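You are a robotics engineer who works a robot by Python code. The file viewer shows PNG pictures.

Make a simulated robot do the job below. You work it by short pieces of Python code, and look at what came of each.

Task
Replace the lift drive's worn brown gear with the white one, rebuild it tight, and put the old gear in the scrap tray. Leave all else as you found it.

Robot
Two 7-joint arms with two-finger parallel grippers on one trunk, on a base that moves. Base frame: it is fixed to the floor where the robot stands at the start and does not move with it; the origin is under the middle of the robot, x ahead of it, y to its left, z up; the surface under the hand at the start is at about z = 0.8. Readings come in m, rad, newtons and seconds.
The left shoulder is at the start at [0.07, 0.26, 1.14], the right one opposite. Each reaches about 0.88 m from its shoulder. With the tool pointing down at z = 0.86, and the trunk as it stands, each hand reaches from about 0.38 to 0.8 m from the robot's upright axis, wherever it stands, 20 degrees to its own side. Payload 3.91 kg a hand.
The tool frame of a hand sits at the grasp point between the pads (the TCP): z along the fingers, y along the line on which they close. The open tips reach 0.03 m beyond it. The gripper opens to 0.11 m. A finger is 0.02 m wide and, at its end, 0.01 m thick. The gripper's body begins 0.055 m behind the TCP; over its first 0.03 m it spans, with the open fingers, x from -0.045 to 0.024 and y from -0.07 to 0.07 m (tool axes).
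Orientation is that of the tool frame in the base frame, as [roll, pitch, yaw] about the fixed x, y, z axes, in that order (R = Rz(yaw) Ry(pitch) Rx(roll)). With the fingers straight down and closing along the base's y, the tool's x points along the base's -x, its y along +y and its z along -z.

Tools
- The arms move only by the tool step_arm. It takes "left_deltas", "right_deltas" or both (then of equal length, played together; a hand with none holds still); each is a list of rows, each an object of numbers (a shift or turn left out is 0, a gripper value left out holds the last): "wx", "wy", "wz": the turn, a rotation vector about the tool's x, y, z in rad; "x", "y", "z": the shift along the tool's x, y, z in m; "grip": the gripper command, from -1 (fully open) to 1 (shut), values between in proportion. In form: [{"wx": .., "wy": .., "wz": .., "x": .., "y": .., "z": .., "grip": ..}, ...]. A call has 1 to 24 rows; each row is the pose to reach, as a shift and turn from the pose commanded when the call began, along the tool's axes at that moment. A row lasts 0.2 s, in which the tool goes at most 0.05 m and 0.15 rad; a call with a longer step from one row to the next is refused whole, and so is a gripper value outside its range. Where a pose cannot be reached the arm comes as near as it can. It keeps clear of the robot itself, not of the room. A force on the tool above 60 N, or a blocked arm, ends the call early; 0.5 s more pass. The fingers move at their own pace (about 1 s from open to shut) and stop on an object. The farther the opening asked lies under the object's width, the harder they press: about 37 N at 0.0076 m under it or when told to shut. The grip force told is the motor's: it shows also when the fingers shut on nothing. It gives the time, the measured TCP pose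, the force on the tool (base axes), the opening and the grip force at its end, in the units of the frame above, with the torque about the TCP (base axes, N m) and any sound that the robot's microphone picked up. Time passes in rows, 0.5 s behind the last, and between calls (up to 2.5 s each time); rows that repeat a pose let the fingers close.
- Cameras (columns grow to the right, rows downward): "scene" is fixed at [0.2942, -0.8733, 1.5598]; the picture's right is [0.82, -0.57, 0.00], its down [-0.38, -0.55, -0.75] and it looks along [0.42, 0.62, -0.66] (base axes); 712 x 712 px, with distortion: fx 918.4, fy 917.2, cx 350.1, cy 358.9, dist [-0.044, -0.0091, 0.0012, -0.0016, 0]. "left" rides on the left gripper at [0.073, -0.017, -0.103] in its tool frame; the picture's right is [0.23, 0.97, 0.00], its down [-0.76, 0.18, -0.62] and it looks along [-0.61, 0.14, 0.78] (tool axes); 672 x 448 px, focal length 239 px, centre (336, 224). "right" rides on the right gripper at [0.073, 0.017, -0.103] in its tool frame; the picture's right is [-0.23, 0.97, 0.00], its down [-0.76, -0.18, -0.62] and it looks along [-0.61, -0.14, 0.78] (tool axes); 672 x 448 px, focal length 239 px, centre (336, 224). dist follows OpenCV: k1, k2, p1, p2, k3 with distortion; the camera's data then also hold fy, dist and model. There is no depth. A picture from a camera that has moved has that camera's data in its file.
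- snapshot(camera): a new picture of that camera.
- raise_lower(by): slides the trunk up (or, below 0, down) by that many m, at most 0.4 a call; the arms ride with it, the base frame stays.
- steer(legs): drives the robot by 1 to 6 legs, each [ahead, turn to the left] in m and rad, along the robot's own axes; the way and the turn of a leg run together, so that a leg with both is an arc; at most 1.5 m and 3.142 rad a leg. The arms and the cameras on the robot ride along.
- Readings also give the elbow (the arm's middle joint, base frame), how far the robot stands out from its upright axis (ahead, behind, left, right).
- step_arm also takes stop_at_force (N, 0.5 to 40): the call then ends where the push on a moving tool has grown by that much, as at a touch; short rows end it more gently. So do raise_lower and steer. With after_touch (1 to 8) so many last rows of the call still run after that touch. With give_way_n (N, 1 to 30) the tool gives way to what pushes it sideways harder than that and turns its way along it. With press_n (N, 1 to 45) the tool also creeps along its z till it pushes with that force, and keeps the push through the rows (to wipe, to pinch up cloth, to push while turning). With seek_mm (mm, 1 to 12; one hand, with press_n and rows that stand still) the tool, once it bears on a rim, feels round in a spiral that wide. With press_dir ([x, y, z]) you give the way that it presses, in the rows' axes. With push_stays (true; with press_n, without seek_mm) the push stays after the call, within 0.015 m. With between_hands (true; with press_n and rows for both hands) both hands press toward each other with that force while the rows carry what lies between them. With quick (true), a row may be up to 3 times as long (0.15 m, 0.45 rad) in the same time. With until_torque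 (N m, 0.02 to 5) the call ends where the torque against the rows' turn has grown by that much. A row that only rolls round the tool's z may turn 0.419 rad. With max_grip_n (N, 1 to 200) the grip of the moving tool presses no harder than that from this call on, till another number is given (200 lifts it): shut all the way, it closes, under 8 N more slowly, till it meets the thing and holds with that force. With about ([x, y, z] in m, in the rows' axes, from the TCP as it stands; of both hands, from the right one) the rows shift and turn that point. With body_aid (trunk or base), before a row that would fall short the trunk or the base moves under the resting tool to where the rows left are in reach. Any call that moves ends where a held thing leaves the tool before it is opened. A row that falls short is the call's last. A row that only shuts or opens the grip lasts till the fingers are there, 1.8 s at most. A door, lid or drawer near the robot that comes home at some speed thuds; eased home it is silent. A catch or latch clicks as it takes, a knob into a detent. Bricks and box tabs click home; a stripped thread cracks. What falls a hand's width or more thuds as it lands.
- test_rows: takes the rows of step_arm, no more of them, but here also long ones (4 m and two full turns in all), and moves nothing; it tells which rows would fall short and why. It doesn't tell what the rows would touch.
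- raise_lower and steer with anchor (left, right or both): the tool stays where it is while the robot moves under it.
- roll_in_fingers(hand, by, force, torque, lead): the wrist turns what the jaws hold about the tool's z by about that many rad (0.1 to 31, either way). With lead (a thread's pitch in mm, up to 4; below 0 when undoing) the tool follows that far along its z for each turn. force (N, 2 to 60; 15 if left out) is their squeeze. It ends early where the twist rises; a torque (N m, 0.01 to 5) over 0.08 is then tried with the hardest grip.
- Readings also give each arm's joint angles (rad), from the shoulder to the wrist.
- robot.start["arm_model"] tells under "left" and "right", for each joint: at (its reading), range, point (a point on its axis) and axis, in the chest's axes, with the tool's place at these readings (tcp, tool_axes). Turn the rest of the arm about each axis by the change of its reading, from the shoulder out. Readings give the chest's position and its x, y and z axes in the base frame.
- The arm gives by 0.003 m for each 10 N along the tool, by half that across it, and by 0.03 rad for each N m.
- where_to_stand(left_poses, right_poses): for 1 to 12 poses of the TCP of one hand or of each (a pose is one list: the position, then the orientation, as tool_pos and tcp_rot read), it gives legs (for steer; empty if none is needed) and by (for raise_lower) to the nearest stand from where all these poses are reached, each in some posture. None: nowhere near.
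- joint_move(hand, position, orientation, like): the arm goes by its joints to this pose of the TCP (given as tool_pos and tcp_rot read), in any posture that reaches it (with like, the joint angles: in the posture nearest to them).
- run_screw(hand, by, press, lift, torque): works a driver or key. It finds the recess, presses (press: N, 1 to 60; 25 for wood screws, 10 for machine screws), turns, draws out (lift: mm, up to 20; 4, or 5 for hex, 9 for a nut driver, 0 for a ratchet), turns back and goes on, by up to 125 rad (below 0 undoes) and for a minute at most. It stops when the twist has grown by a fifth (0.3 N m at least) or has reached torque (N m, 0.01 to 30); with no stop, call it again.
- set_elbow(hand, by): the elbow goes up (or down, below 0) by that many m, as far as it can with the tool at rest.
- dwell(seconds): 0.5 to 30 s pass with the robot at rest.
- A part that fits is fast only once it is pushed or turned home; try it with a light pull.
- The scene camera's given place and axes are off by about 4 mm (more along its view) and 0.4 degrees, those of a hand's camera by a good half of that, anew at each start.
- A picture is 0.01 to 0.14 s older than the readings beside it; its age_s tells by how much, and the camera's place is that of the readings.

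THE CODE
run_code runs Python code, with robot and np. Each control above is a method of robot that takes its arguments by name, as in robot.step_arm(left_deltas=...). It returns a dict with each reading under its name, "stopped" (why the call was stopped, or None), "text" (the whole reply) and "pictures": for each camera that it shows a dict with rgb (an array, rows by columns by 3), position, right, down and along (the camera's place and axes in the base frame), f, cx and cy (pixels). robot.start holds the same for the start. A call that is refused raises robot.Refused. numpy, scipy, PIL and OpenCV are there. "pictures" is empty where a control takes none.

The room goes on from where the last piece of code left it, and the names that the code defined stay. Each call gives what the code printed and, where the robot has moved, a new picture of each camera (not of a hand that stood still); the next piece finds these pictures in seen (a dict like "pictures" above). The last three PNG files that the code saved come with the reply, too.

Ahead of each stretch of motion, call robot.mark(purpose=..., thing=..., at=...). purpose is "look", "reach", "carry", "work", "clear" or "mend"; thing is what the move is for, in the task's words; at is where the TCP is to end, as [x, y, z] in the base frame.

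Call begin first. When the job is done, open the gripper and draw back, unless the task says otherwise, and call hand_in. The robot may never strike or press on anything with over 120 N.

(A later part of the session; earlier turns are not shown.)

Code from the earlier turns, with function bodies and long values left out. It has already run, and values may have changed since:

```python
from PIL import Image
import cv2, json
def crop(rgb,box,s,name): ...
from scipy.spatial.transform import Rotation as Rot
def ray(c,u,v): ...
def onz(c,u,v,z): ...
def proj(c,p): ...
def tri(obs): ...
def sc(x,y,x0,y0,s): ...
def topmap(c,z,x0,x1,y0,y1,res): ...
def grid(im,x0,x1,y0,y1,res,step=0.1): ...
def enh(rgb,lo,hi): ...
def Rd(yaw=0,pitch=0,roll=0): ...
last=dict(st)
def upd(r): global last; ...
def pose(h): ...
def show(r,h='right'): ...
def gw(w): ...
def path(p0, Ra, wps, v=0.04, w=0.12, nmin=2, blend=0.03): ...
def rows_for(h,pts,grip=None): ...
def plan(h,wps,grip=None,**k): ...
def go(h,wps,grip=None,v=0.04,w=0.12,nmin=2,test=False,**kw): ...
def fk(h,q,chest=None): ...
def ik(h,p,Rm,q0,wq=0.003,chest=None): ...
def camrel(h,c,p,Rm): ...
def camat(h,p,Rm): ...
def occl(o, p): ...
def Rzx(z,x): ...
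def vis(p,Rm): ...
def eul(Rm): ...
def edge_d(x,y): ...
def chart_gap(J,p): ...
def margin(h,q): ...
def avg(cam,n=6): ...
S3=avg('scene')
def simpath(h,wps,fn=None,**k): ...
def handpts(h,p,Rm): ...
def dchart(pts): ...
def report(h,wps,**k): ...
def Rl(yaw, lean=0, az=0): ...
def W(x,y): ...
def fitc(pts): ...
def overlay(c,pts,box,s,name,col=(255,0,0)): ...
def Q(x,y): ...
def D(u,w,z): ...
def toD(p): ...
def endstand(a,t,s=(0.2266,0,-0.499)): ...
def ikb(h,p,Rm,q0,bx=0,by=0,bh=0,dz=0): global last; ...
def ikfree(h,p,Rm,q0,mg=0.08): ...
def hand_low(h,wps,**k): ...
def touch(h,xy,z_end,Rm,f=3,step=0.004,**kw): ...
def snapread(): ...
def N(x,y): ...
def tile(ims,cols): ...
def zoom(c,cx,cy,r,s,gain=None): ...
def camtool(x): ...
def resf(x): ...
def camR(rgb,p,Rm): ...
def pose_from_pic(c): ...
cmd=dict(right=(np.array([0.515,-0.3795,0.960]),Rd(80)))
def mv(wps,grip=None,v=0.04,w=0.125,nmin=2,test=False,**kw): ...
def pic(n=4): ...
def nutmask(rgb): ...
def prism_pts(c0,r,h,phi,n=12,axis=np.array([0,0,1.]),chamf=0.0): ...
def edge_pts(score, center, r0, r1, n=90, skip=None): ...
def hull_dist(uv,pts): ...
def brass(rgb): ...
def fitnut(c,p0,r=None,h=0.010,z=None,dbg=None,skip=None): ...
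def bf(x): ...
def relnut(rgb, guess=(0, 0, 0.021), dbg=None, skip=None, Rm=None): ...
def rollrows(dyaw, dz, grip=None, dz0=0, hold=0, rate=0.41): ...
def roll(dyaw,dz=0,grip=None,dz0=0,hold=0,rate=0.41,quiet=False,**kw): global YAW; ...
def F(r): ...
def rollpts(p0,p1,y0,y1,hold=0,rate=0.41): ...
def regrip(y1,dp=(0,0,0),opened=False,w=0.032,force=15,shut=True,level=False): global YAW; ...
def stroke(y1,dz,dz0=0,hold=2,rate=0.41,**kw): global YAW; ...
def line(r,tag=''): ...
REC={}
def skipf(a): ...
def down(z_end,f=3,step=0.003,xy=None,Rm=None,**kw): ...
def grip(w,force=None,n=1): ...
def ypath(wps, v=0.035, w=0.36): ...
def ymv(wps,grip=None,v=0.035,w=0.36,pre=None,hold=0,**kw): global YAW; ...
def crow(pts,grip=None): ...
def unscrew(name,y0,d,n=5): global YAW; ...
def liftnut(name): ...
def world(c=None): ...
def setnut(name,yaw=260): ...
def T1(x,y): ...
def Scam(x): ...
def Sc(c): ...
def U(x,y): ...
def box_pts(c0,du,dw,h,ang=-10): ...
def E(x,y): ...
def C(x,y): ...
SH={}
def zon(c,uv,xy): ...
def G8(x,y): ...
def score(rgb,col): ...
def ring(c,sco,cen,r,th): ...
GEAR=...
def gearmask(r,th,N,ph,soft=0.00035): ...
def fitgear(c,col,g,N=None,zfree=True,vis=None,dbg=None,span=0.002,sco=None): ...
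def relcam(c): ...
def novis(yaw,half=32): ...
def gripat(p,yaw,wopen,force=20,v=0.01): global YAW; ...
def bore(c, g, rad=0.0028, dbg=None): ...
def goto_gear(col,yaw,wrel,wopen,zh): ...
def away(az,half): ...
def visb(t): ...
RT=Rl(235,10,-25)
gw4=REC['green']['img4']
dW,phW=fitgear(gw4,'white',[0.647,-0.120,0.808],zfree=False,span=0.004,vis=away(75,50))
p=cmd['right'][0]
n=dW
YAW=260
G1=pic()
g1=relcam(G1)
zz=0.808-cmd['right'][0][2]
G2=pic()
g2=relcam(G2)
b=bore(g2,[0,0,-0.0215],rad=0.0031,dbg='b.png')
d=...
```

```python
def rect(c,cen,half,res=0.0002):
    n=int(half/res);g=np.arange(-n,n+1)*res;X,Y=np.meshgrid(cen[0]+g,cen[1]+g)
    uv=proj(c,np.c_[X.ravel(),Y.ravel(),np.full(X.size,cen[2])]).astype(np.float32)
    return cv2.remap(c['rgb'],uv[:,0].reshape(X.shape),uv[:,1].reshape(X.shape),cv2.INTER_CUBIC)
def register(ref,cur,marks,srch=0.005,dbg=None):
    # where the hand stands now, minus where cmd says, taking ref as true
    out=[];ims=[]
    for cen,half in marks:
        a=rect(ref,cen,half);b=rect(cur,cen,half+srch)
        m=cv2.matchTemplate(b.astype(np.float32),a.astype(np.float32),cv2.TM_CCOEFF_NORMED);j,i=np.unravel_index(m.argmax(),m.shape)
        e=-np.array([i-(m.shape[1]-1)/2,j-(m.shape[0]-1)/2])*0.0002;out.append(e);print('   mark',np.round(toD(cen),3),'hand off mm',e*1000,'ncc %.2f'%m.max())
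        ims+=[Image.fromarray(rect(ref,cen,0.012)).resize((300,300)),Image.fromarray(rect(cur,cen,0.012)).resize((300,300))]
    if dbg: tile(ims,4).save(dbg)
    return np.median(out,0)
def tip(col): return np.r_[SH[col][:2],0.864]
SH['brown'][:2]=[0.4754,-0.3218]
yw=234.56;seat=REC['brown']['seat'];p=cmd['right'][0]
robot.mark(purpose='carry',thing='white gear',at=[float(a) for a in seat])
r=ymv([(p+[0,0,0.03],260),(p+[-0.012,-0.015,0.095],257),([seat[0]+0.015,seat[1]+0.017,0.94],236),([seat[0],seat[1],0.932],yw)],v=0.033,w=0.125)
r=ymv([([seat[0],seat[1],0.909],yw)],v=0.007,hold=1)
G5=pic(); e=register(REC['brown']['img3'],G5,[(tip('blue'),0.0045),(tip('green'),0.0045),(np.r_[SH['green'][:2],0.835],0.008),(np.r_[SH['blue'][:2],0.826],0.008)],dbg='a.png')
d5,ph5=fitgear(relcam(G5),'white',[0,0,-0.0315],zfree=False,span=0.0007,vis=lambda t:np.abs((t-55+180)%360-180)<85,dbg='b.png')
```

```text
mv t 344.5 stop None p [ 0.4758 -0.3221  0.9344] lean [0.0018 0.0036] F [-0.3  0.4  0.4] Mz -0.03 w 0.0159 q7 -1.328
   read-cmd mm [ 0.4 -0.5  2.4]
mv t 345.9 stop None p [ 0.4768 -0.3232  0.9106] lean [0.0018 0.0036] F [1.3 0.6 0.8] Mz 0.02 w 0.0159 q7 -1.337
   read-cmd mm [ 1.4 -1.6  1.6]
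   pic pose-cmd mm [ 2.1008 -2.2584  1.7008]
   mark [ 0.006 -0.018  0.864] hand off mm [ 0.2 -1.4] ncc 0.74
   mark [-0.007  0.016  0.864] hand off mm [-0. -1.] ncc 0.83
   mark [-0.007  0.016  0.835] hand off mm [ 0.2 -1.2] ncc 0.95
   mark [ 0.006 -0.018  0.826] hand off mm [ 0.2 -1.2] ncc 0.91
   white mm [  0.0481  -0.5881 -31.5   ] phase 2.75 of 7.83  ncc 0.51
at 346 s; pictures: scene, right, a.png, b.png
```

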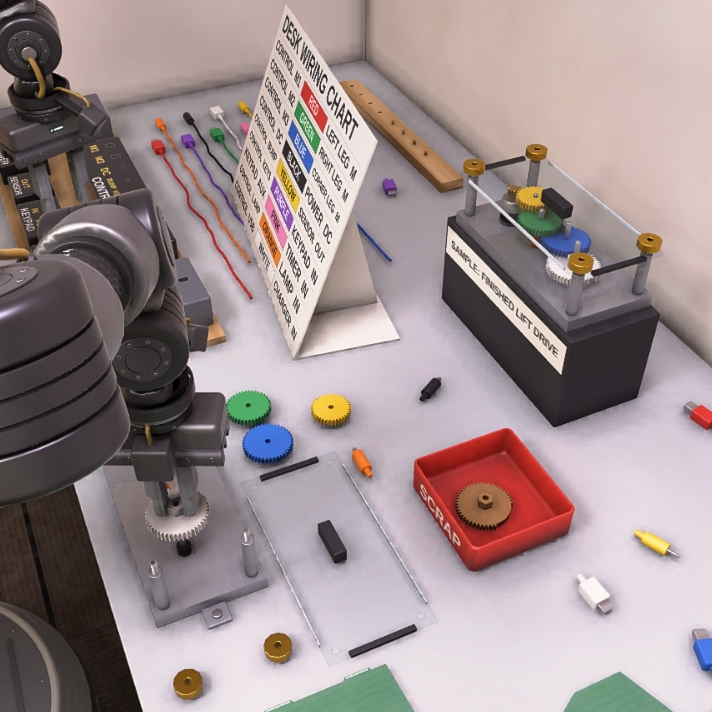

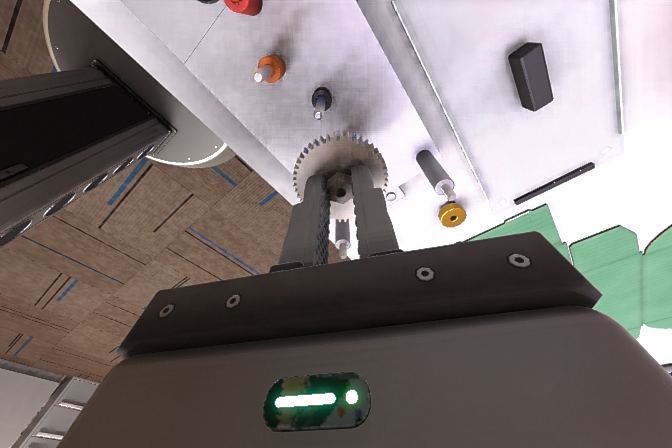

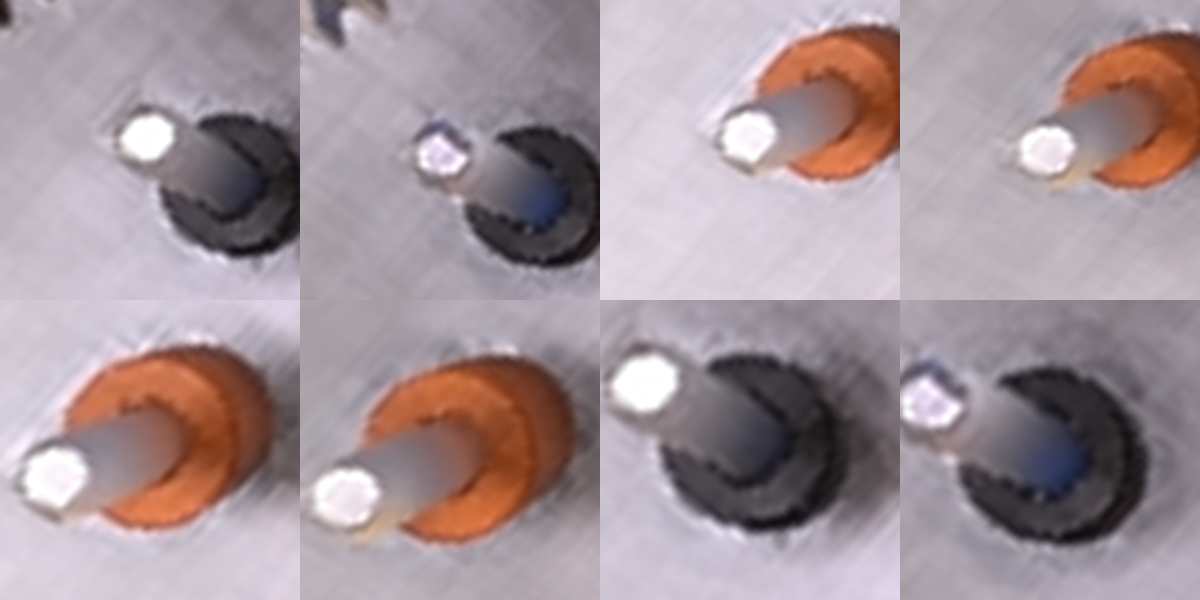

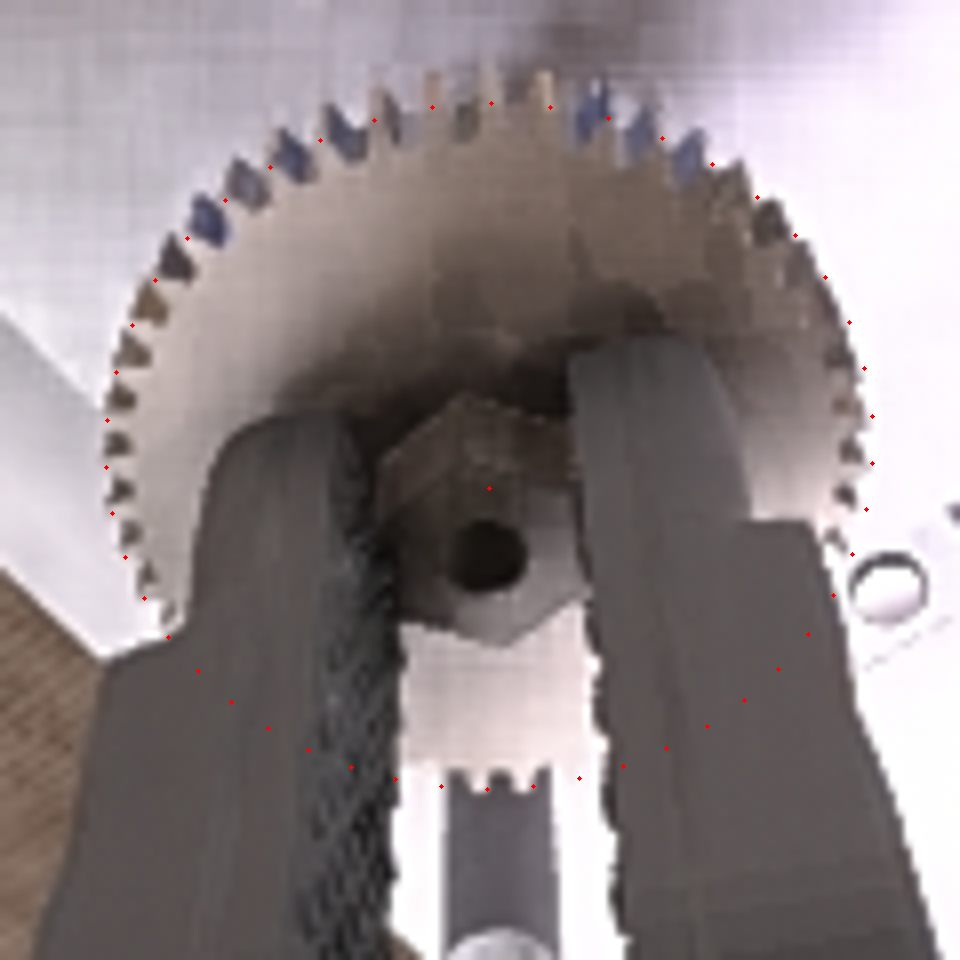

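```python
e2=register(REC['brown']['img'],G5,[(tip('blue'),0.0035),(tip('green'),0.0035),(np.r_[SH['green'][:2],0.835],0.008)],dbg='a.png')
print(e,e2)
```

```text
mark [ 0.006 -0.018  0.864] hand off mm [ 5. -5.] ncc 0.40
   mark [-0.007  0.016  0.864] hand off mm [-0.2 -0.4] ncc 0.83
   mark [-0.007  0.016  0.835] hand off mm [-0.4 -0.4] ncc 0.83
[ 0.0002 -0.0012] [-0.0002 -0.0004]
at 346 s; pictures: a.png
```

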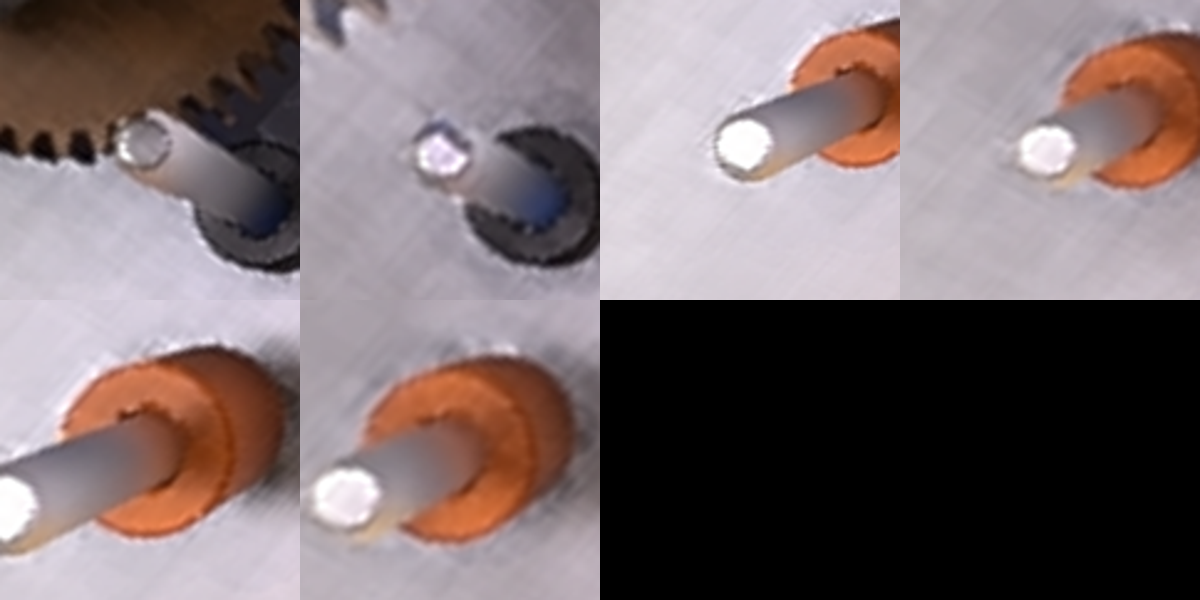

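```python
r=down(0.861,f=5,step=0.003,xy=cmd['right'][0][:2]+[0,0.0007])
G6=pic(); d6,ph6=fitgear(relcam(G6),'white',[0,0,-0.0315],zfree=False,span=0.0007,vis=lambda t:np.abs((t-55+180)%360-180)<85,dbg='b.png')
print(world())
```

```text
down t 349.9 stop stopped in row 17 (right hand): the force on the tool changed by as much as was asked; the commanded pose now lies on the row's line, as far along as the tool got p [ 0.4753 -0.3209  0.8659] lean [0.0018 0.0036] F [0.3 0.  0.1] Mz 0.04 w 0.0159 q7 -1.356
   pic pose-cmd mm [ 1.3553 -0.4782 -0.467 ]
   white mm [ -0.1785  -0.5796 -31.5   ] phase 2.41 of 7.83  ncc 0.62
[ 0.4759 -0.3211  0.8657]
at 350 s; pictures: scene, right, b.png
```

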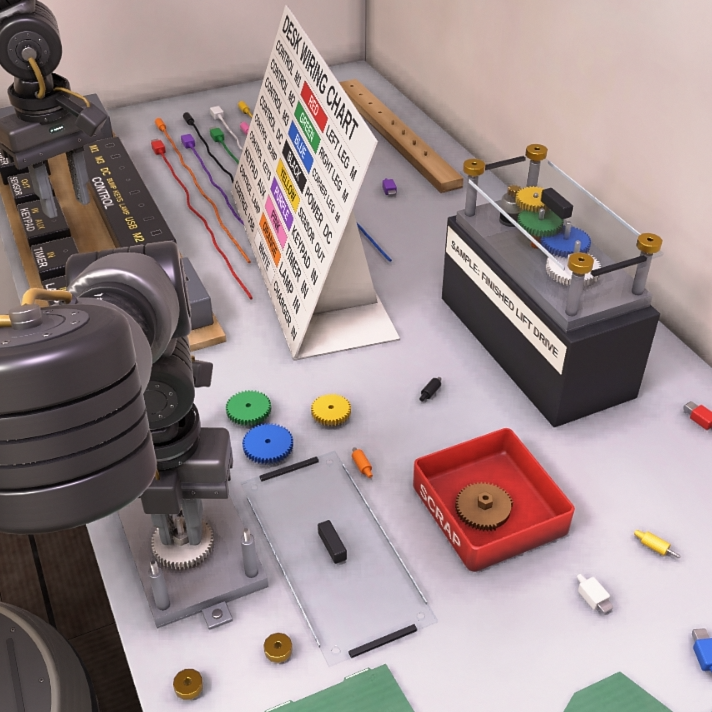

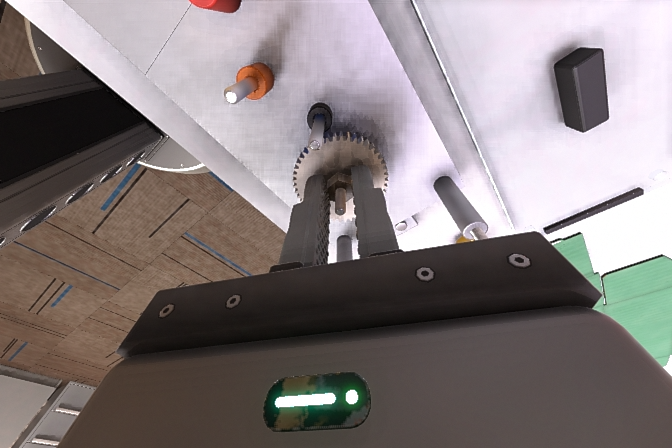

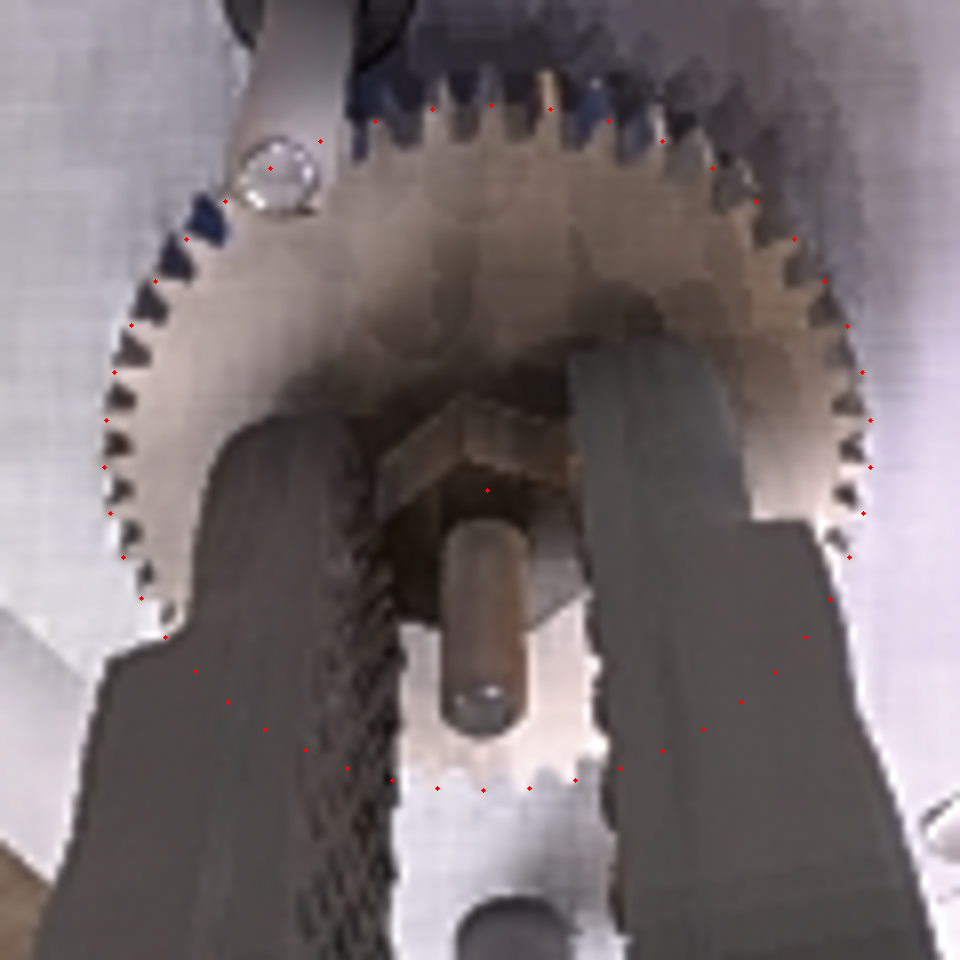

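```python
cmd['right']=(np.r_[cmd['right'][0][:2],0.8657],cmd['right'][1])
def fetch(col,wrel,wopen,rise=0.03):
    global YAW
    p=cmd['right'][0];q=REC[col]['park'];yaw=REC[col]['pyaw'];y0=YAW
    robot.mark(purpose='reach',thing=col+' gear',at=[float(a) for a in q])
    dv=q[:2]-p[:2];dv/=np.linalg.norm(dv)
    pts=ypath([(np.r_[p[:2],max(0.90,p[2]+0.02)],y0),(np.r_[p[:2]+0.015*dv,0.925],y0+0.15*(yaw-y0)),(np.r_[q[:2]-0.02*dv,0.915],y0+0.9*(yaw-y0)),([q[0],q[1],0.885],yaw),([q[0],q[1],0.858],yaw)],0.033,0.125);pts+=[pts[-1]]
    rows=crow(pts)
    for k,w in enumerate(rows): w['grip']=gw(wrel) if pts[k][0][2]<0.905 and k<4 else gw(wopen)
    r=upd(robot.step_arm(right_deltas=[dict(grip=gw(wrel))]+rows));line(r,'mv');assert r['stopped'] is None
    cmd['right']=pts[-1][:2];YAW=yaw
    G=pic();g=relcam(G);zz=0.817-cmd['right'][0][2]
    b=bore(g,[0,0,zz],rad=0.0031);d,ph=fitgear(g,col,b,zfree=False,span=0.0005,dbg='a.png');print(world()+b)
    return G,b,ph
G1,b,ph=fetch('blue',0.028,0.066)
print('expected phase',(REC['blue']['ph']+260-245)%(360/43))
```

```text
mv t 352.7 stop None p [ 0.6206 -0.2401  0.8583] lean [-0.0037 -0.0004] F [-0.2 -0.5 -0.1] Mz 0.02 w 0.0661 q7 -1.93
   pic pose-cmd mm [ 2.4197 -0.3879 -0.0002]
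   bore mm [ -1.3716  -0.9852 -41.    ] px [338.421  178.0076] q 0.72
   blue mm [ -1.4479  -0.9635 -41.    ] phase 6.98 of 8.37  ncc 0.88
[ 0.6196 -0.2414  0.8172]
expected phase 7.07421247272211
at 353 s; pictures: scene, right, a.png
```

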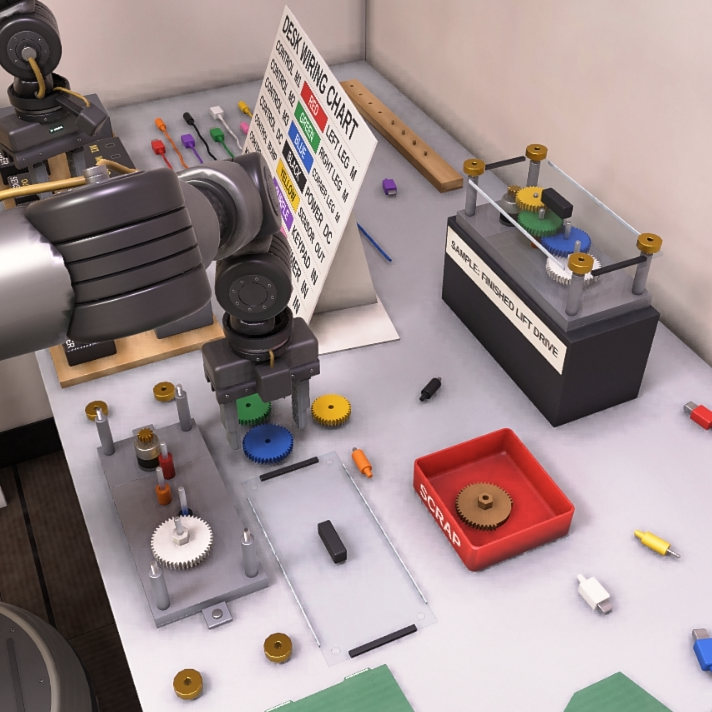

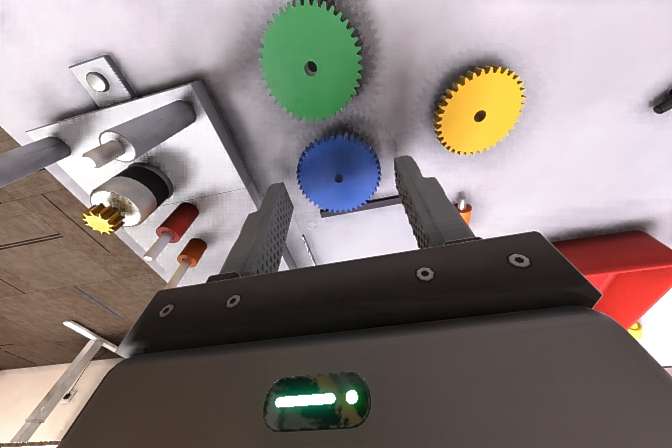

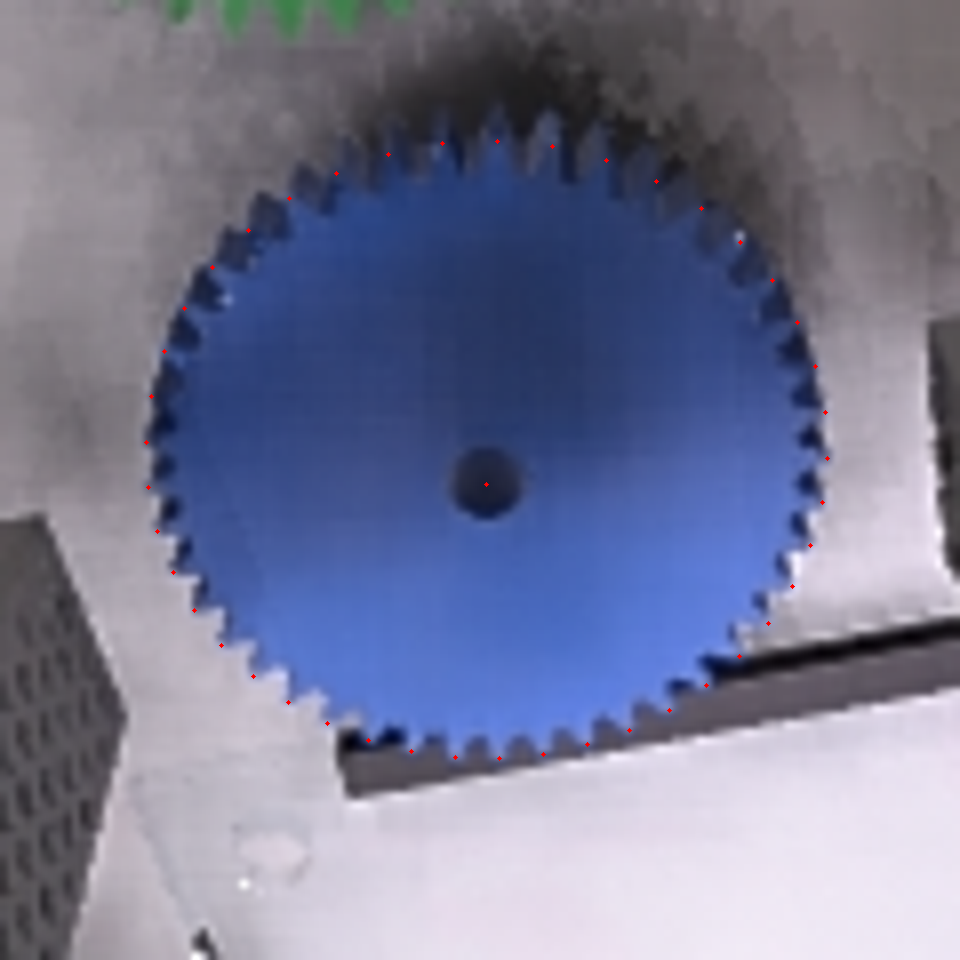

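```python
def bring(col,dxy,wopen,zh,marks):
    yaw=REC[col]['pyaw'];y1=GEAR[col]['yaw'];seat=REC[col]['seat']
    r=gripat(np.r_[cmd['right'][0][:2]+dxy,REC[col]['park'][2]],yaw,wopen)
    G=pic();g=relcam(G);b=bore(g,[0,0,-0.0205],rad=0.0031);d,ph=fitgear(g,col,b,vis=novis(yaw,20),zfree=False,span=0.0003)
    P_=360/GEAR[col]['N'];dph=(ph-(yaw-y1)-REC[col]['ph']+P_/2)%P_-P_/2;print('   phase slip',dph)
    y1=y1-dph
    b1=Rot.from_euler('z',y1-yaw,degrees=True).apply(b);xy=seat[:2]+REC[col]['bore'][:2]-b1[:2]
    robot.mark(purpose='carry',thing=col+' gear',at=[float(a) for a in seat])
    p=cmd['right'][0];dv=xy-p[:2];dv/=np.linalg.norm(dv)
    r=ymv([(p+[0,0,0.03],yaw),(np.r_[p[:2]+0.018*dv,0.93],yaw+0.15*(y1-yaw)),(np.r_[xy-0.015*dv,0.935],y1),([xy[0],xy[1],0.927],y1)],v=0.03,w=0.125)
    r=ymv([([xy[0],xy[1],zh],y1)],v=0.007,hold=1)
    G=pic();b2=bore(relcam(G),[0,0,-0.0205],rad=0.0031)
    e=register(REC[col]['img'],G,marks,dbg='a.png');e3=register(REC[col]['img3'],G,marks)
    err=cmd['right'][0][:2]+e+b2[:2]-(seat[:2]+REC[col]['bore'][:2]);print('bore off mm',err*1000,'by lifted ref',(err-e+e3)*1000)
    return G,err
G5,err=bring('blue',np.array([-0.0005,-0.001]),0.064,0.9065,[(tip('green'),0.0035),(tip('yellow'),0.0035),(np.r_[SH['yellow'][:2],0.844],0.007)])
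```

```text
grip t 354.7 stop None p [ 0.6197 -0.2423  0.838 ] lean [-0.0057 -0.    ] F [-0.07 -0.02  0.2 ] Mz -0.02 w 0.0506 q7 -1.937
   gf 17.3
   pic pose-cmd mm [ 2.3754 -2.0966  0.7129]
   bore mm [  0.0903   1.1859 -20.5   ] px [339.4782 190.5305] q 0.54
   blue mm [  0.1581   1.2631 -20.5   ] phase 7.01 of 8.37  ncc 0.81
   phase slip -0.060076012785474475
mv t 357.0 stop None p [ 0.4966 -0.2876  0.9277] lean [0.0036 0.0016] F [-0.5 -0.1 -0.4] Mz 0.0 w 0.0506 q7 -1.454
   read-cmd mm [1.6802 0.6472 0.7   ]
mv t 358.1 stop None p [ 0.4951 -0.2889  0.9064] lean [0.001  0.0007] F [-0.3  0.1 -0.4] Mz 0.0 w 0.0506 q7 -1.459
   read-cmd mm [ 0.1802 -0.6528 -0.1   ]
   pic pose-cmd mm [-1.2927 -1.318  -0.9949]
   bore mm [  0.4427   1.3027 -20.5   ] px [339.3594 190.2762] q 1.22
   mark [-0.007  0.016  0.864] hand off mm [-0.  -0.4] ncc 0.89
   mark [0.007 0.049 0.864] hand off mm [-0.2 -0.6] ncc 0.83
   mark [0.007 0.049 0.844] hand off mm [-0.6 -0.4] ncc 0.91
   mark [-0.007  0.016  0.864] hand off mm [-0.4 -0. ] ncc 0.94
   mark [0.007 0.049 0.864] hand off mm [-0.8 -0. ] ncc 0.96
   mark [0.007 0.049 0.844] hand off mm [-0.6 -0. ] ncc 0.97
bore off mm [-0.1502 -0.2198] by lifted ref [-0.5502  0.1802]
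at 358 s; pictures: scene, right, a.png
```

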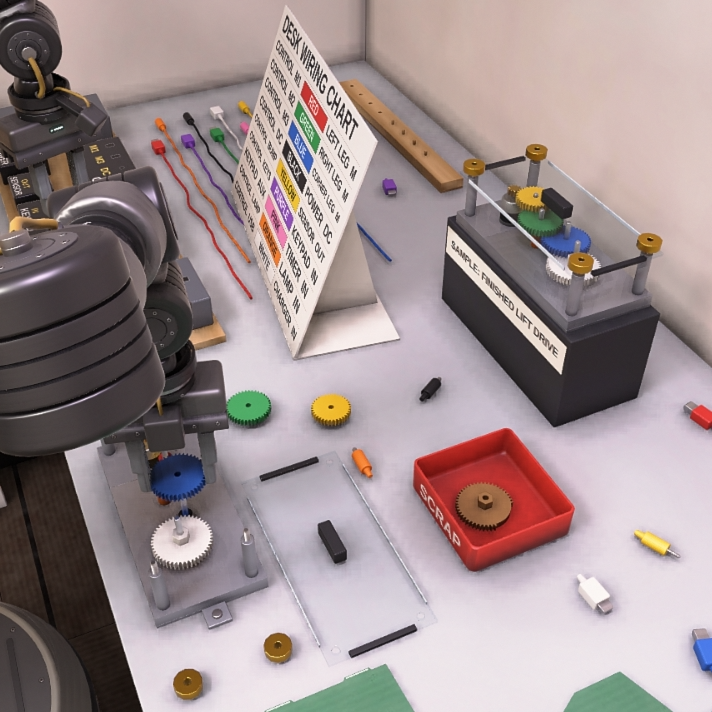

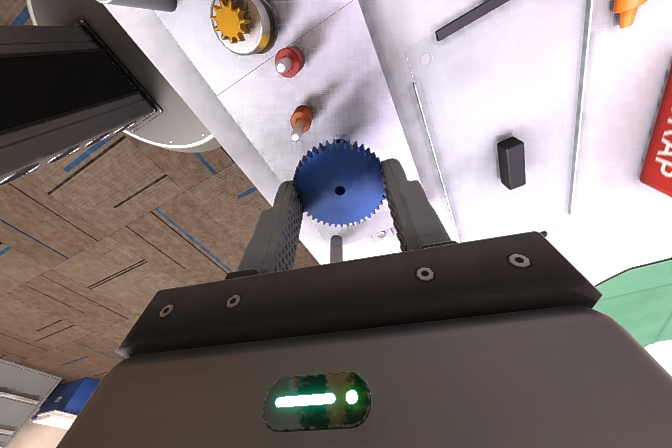

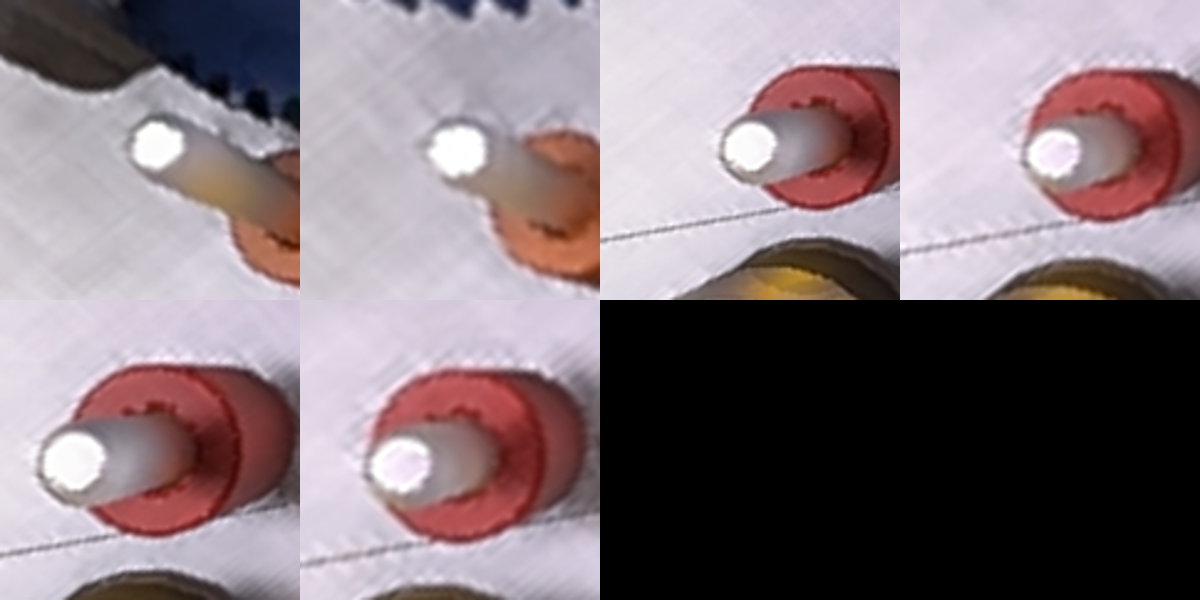

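```python
r=down(0.859,f=5,step=0.003,xy=cmd['right'][0][:2]+[0.0002,0.0001])
G6=pic(); g6=relcam(G6); d6,ph6=fitgear(g6,'blue',[0.0004,0.001,-0.0205],vis=novis(245,20),zfree=False,span=0.0007)
print(world(),REC['blue']['world'])
tile([zoom(REC['blue']['img'],340,195,60,5),zoom(G6,340,195,60,5)],2).save('a.png')
```

```text
down t 359.4 stop stopped in row 4 (right hand): the force on the tool changed by as much as was asked; the commanded pose now lies on the row's line, as far along as the tool got p [ 0.4953 -0.2884  0.9022] lean [0.0036 0.0016] F [0.3 0.1 0.2] Mz 0.0 w 0.0506 q7 -1.461
   pic pose-cmd mm [-0.0327 -1.2154 -1.1116]
   blue mm [  0.6036   1.4656 -20.5   ] phase 0.57 of 8.37  ncc 0.51
[ 0.4952 -0.2888  0.9018] [ 0.4938 -0.2888  0.8639]
at 359 s; pictures: scene, right, a.png
```

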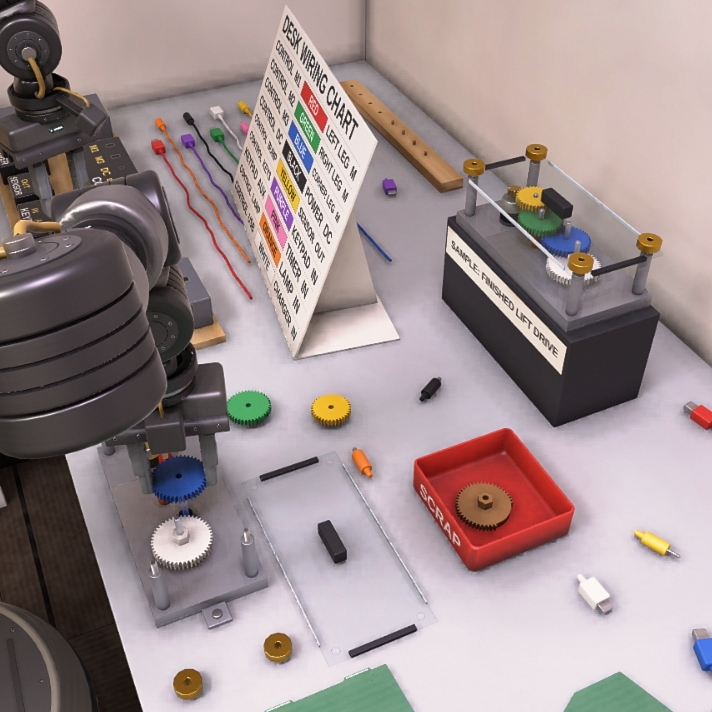

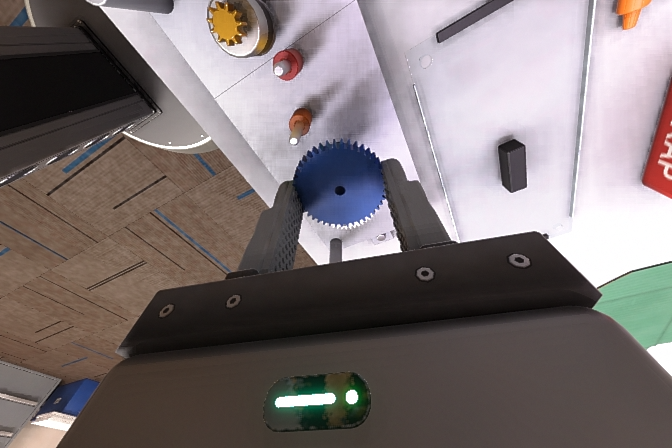

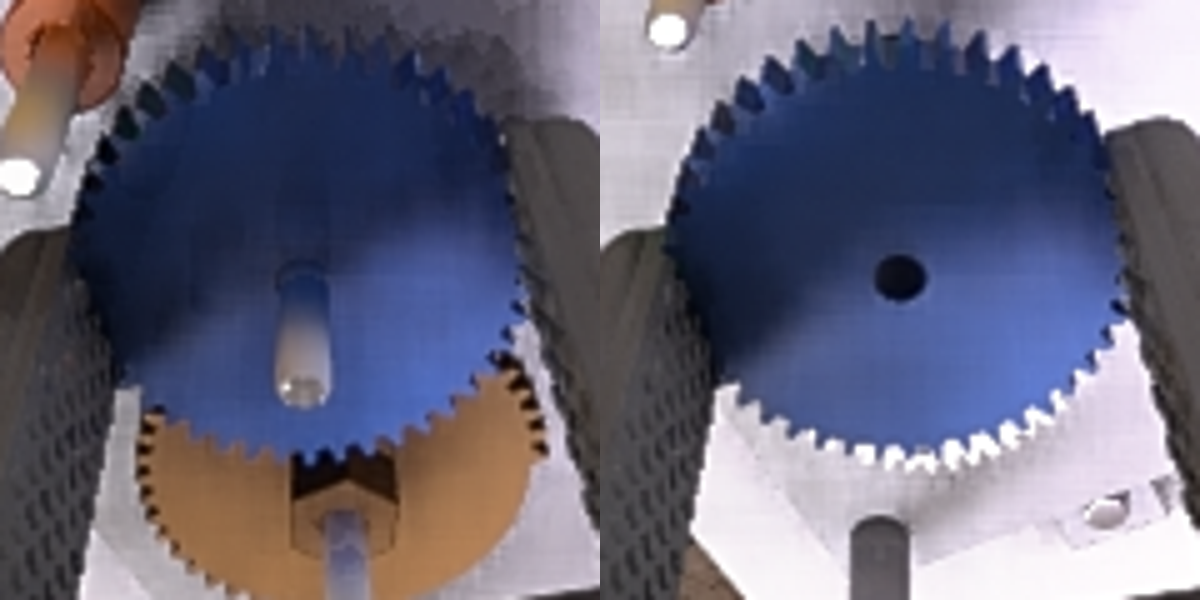

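```python
marks=[(tip('green'),0.0035),(tip('yellow'),0.0035),(np.r_[SH['yellow'][:2],0.844],0.007),(np.r_[SH['green'][:2],0.835],0.007)]
b2=bore(relcam(G6),[0,0,-0.0205],rad=0.0031)
e=register(REC['blue']['img'],G6,marks,dbg='a.png');e3=register(REC['blue']['img3'],G6,marks)
seat=REC['blue']['seat'];err=cmd['right'][0][:2]+e+b2[:2]-(seat[:2]+REC['blue']['bore'][:2]);print(err*1000,(err-e+e3)*1000,cmd['right'][0])
# blue shaft's tip as seen from the white gear's pictures
for nm,c in(('brown seat',REC['brown']['img']),('brown lifted',REC['brown']['img3']),('white over',None)):
    if c is None: continue
    tile([Image.fromarray(rect(c,tip(k),0.008,0.0001)).resize((320,320)) for k in('blue','green')],2).save('b.png' if nm=='brown seat' else 'c.png')
```

```text
bore mm [  0.5214   1.2425 -20.5   ] px [339.5274 190.275 ] q 1.13
   mark [-0.007  0.016  0.864] hand off mm [ 0.6 -0.2] ncc 0.90
   mark [0.007 0.049 0.864] hand off mm [ 0.4 -0.2] ncc 0.86
   mark [0.007 0.049 0.844] hand off mm [ 0.2 -0. ] ncc 0.92
   mark [-0.007  0.016  0.835] hand off mm [ 0.6 -0.2] ncc 0.93
   mark [-0.007  0.016  0.864] hand off mm [0.2 0.2] ncc 0.94
   mark [0.007 0.049 0.864] hand off mm [-0.2  0.4] ncc 0.93
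   mark [0.007 0.049 0.844] hand off mm [0.2 0.4] ncc 0.96
   mark [-0.007  0.016  0.835] hand off mm [0.2 0.6] ncc 0.94
[0.8285 0.02  ] [0.5285 0.62  ] [ 0.4951 -0.2881  0.9022]
at 359 s; pictures: a.png, b.png, c.png
```

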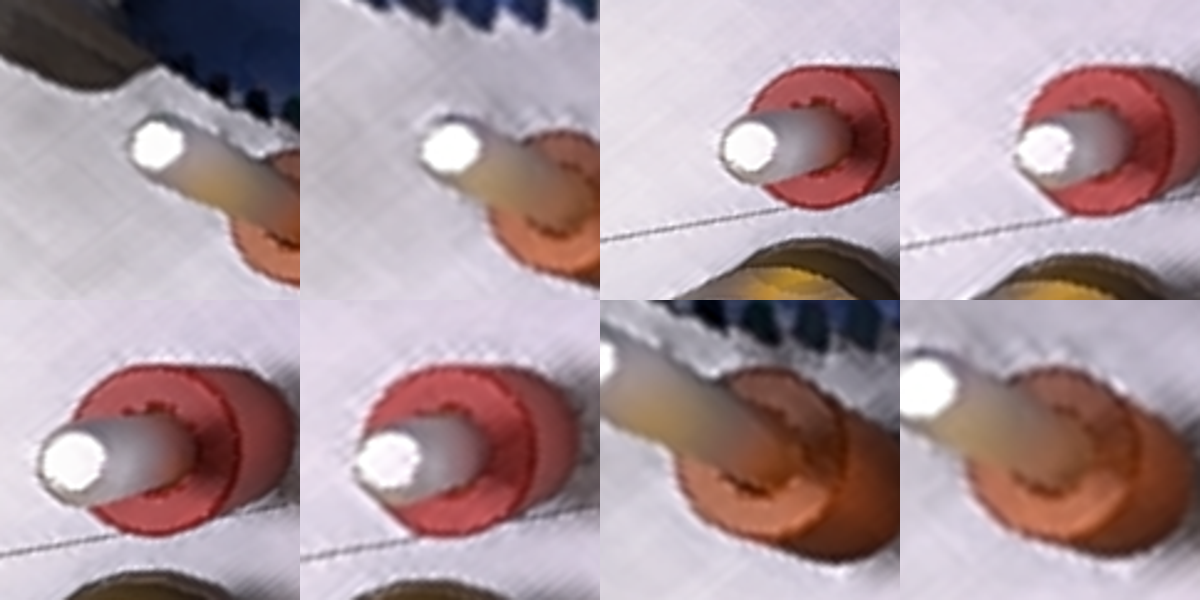

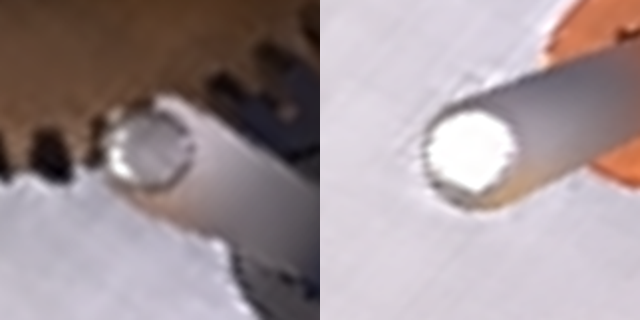

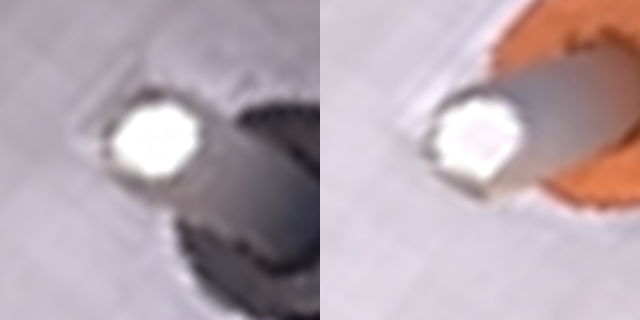

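```python
def retry(dxy,z_end,f=5,up=0.001):
    p,R1=cmd['right'];xy=p[:2]+dxy
    pts=[(np.r_[p[:2]+0.5*np.array(dxy),p[2]+up],R1,0),(np.r_[xy,p[2]+up],R1,0)]+[(np.r_[xy,z],R1,0) for z in np.linspace(p[2],z_end,max(2,int((p[2]-z_end)/0.003)+1))]
    r=upd(robot.step_arm(right_deltas=crow(pts),stop_at_force=f));line(r,'down')
    cmd['right']=(np.r_[xy,z_end if r['stopped'] is None else pose('right')[0][2]],R1);return r
r=retry(np.array([-0.0007,-0.0003]),0.859)
G6=pic(); print(world())
tile([zoom(REC['blue']['img'],340,195,60,5),zoom(G6,340,195,60,5)],2).save('a.png')
```

```text
down t 360.9 stop stopped in row 5 (right hand): the force on the tool changed by as much as was asked; the commanded pose now lies on the row's line, as far along as the tool got p [ 0.4926 -0.2885  0.902 ] lean [0.0035 0.0039] F [ 0.7 -1.3 -0.3] Mz 0.01 w 0.0506 q7 -1.461
   pic pose-cmd mm [ 1.4133 -0.443  -0.6277]
[ 0.4939 -0.2887  0.9017]
at 361 s; pictures: scene, a.png
```

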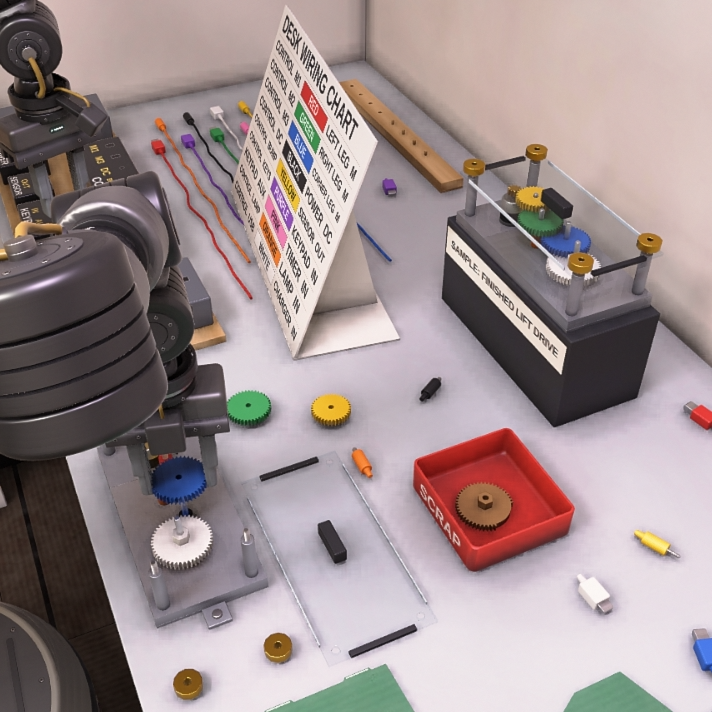

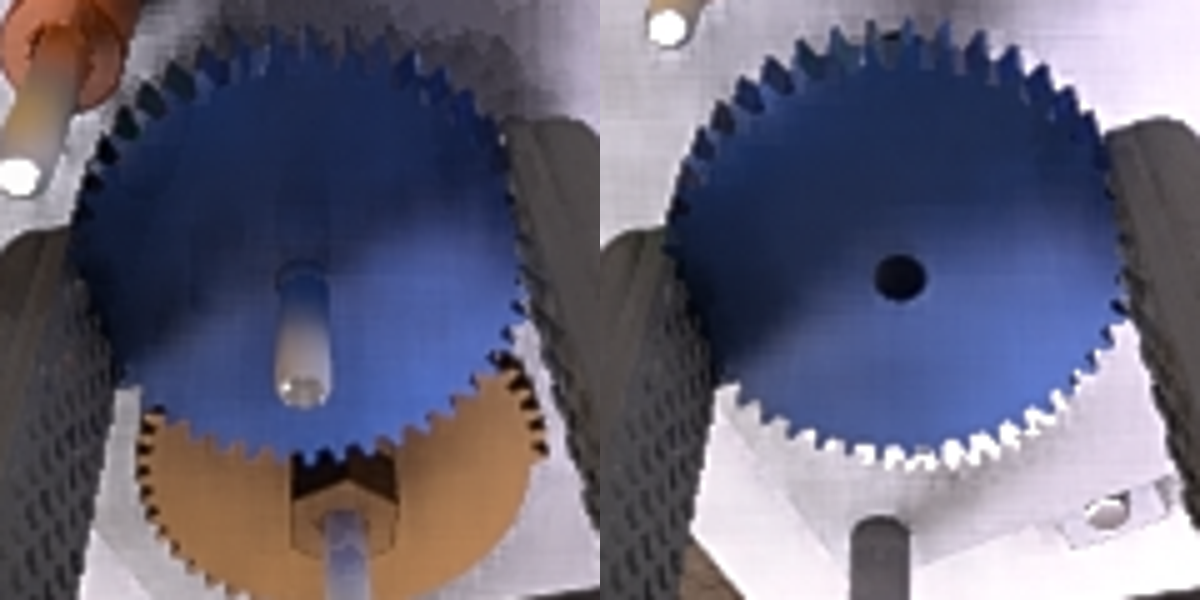

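```python
b2=bore(relcam(G6),[0,0,-0.0205],rad=0.0031);e=register(REC['blue']['img'],G6,marks[:2]);print((cmd['right'][0][:2]+e+b2[:2]-(seat[:2]+REC['blue']['bore'][:2]))*1000)
robot.mark(purpose='work',thing='blue gear',at=[float(a) for a in seat])
r=upd(robot.step_arm(right_deltas=[dict(grip=1)]*3,press_n=8,seek_mm=2.5,max_grip_n=30));print(r['text'])
```

```text
bore mm [  0.5306   1.2542 -20.5   ] px [339.5275 190.253 ] q 1.14
   mark [-0.007  0.016  0.864] hand off mm [ 1.  -0.2] ncc 0.91
   mark [0.007 0.049 0.864] hand off mm [ 0.8 -0.4] ncc 0.85
[ 0.5376 -0.3683]
time_s: 379.9
left_tool_pos: [0.5646, 0.1459, 0.9707]
left_tcp_rot: [-3.141, -0.003, -1.441]
left_contact_force: [-1.2, 0.0, -0.3]
left_mean force: [0.01, -0.05, -0.02]
left_moment: [-0.02, -0.01, 0.0]
left_grip_width: 0.0347
left_finger_force: 0.0
left_joint angles: [2.077, 0.501, -1.937, 2.19, -1.222, 0.295, -1.148]
left_elbow: [0.5531, 0.3769, 1.3019]
right_tool_pos: [0.4964, -0.2901, 0.8636]
right_tcp_rot: [-3.118, -0.009, 1.14]
right_contact_force: [-2.4, 0.9, 3.4]
right_mean force: [-0.38, 0.01, 6.34]
right_moment: [0.07, 0.1, -0.02]
right_grip_width: 0.0505
right_finger_force: 28.4
right_joint angles: [1.812, 0.635, -2.005, 2.066, -1.215, 0.059, -1.518]
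right_elbow: [0.3847, -0.4846, 1.2076]
right joints allow a turn about the tool's z of: [4.538, -1.396]
the right tool went since the first touch: [0.0019, -0.0029, 0.0]
trunk travel left (down, up): [-0.654, 0.286]
robot x, y, heading: [0.1, 0.0478, -0.202]
stands out: [0.517, 0.284, 0.49, 0.538]
chest position: [0.1005, 0.0459, 1.1452]
chest axes: [[0.9792, -0.2029, 0.0003], [0.2029, 0.9792, -0.0002], [-0.0003, 0.0002, 1.0]]
stopped in row 3 (right hand): it sank and bears again, or is held from two sides; the commanded pose is now the measured one
at 380 s; pictures: scene, right
```

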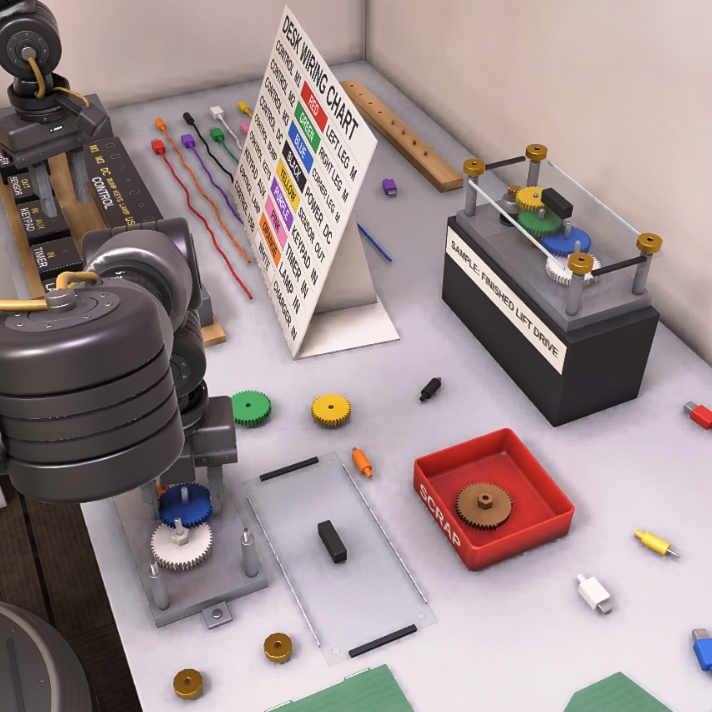

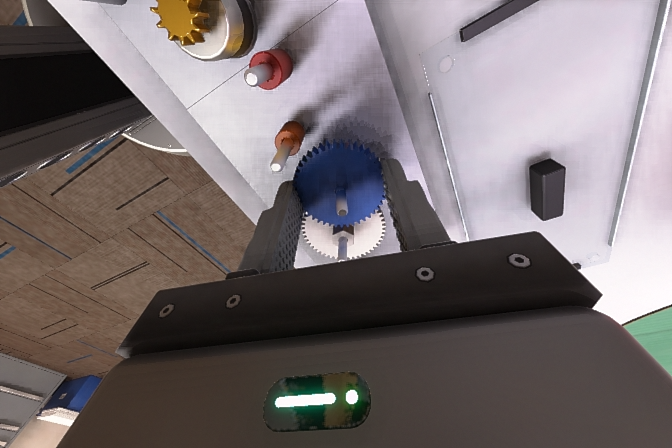

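```python
c=avg('right',1);pp,Rp=pose_from_pic(c);p,Rm=pose('right')
Rm=Rot.from_matrix([Rm,Rp]).mean().as_matrix();cmd['right']=(0.5*(p+pp),Rm);print(cmd['right'][0],Rm[:,2])
YAW=245
G1,b,ph=fetch('green',0.064,0.062)
show(last);print('expected phase',(REC['green']['ph']+260-272)%9)
S10=avg('scene',4);tile([zoom(S3,180,515,50,6),zoom(S10,180,515,50,6)],2).save('b.png')
```

```text
[ 0.4967 -0.291   0.8636] [-0.0176  0.0185 -0.9997]
mv t 383.2 stop None p [ 0.6309 -0.181   0.8557] lean [ 0.0017 -0.0054] F [-0.7  0.2  0.3] Mz 0.0 w 0.0623 q7 -1.855
   pic pose-cmd mm [ 1.4712 -3.5203 -2.0991]
   bore mm [ -1.4539   2.0957 -41.    ] px [336.4958 174.1601] q 0.80
   green mm [ -1.4556   2.0975 -41.    ] phase 4.83 of 9.00  ncc 0.83
[ 0.6296 -0.1797  0.8148]
t 383.2 stop None | p [ 0.6309 -0.181   0.8557] yaw -99.9 z [ 0.0017 -0.0054 -1.    ] F [-0.7, 0.2, 0.3] M [-0.03, 0.02, 0.0] w 0.0623 gf 0.1
expected phase 4.776067938281415
at 383 s; pictures: scene, right, a.png, b.png
```

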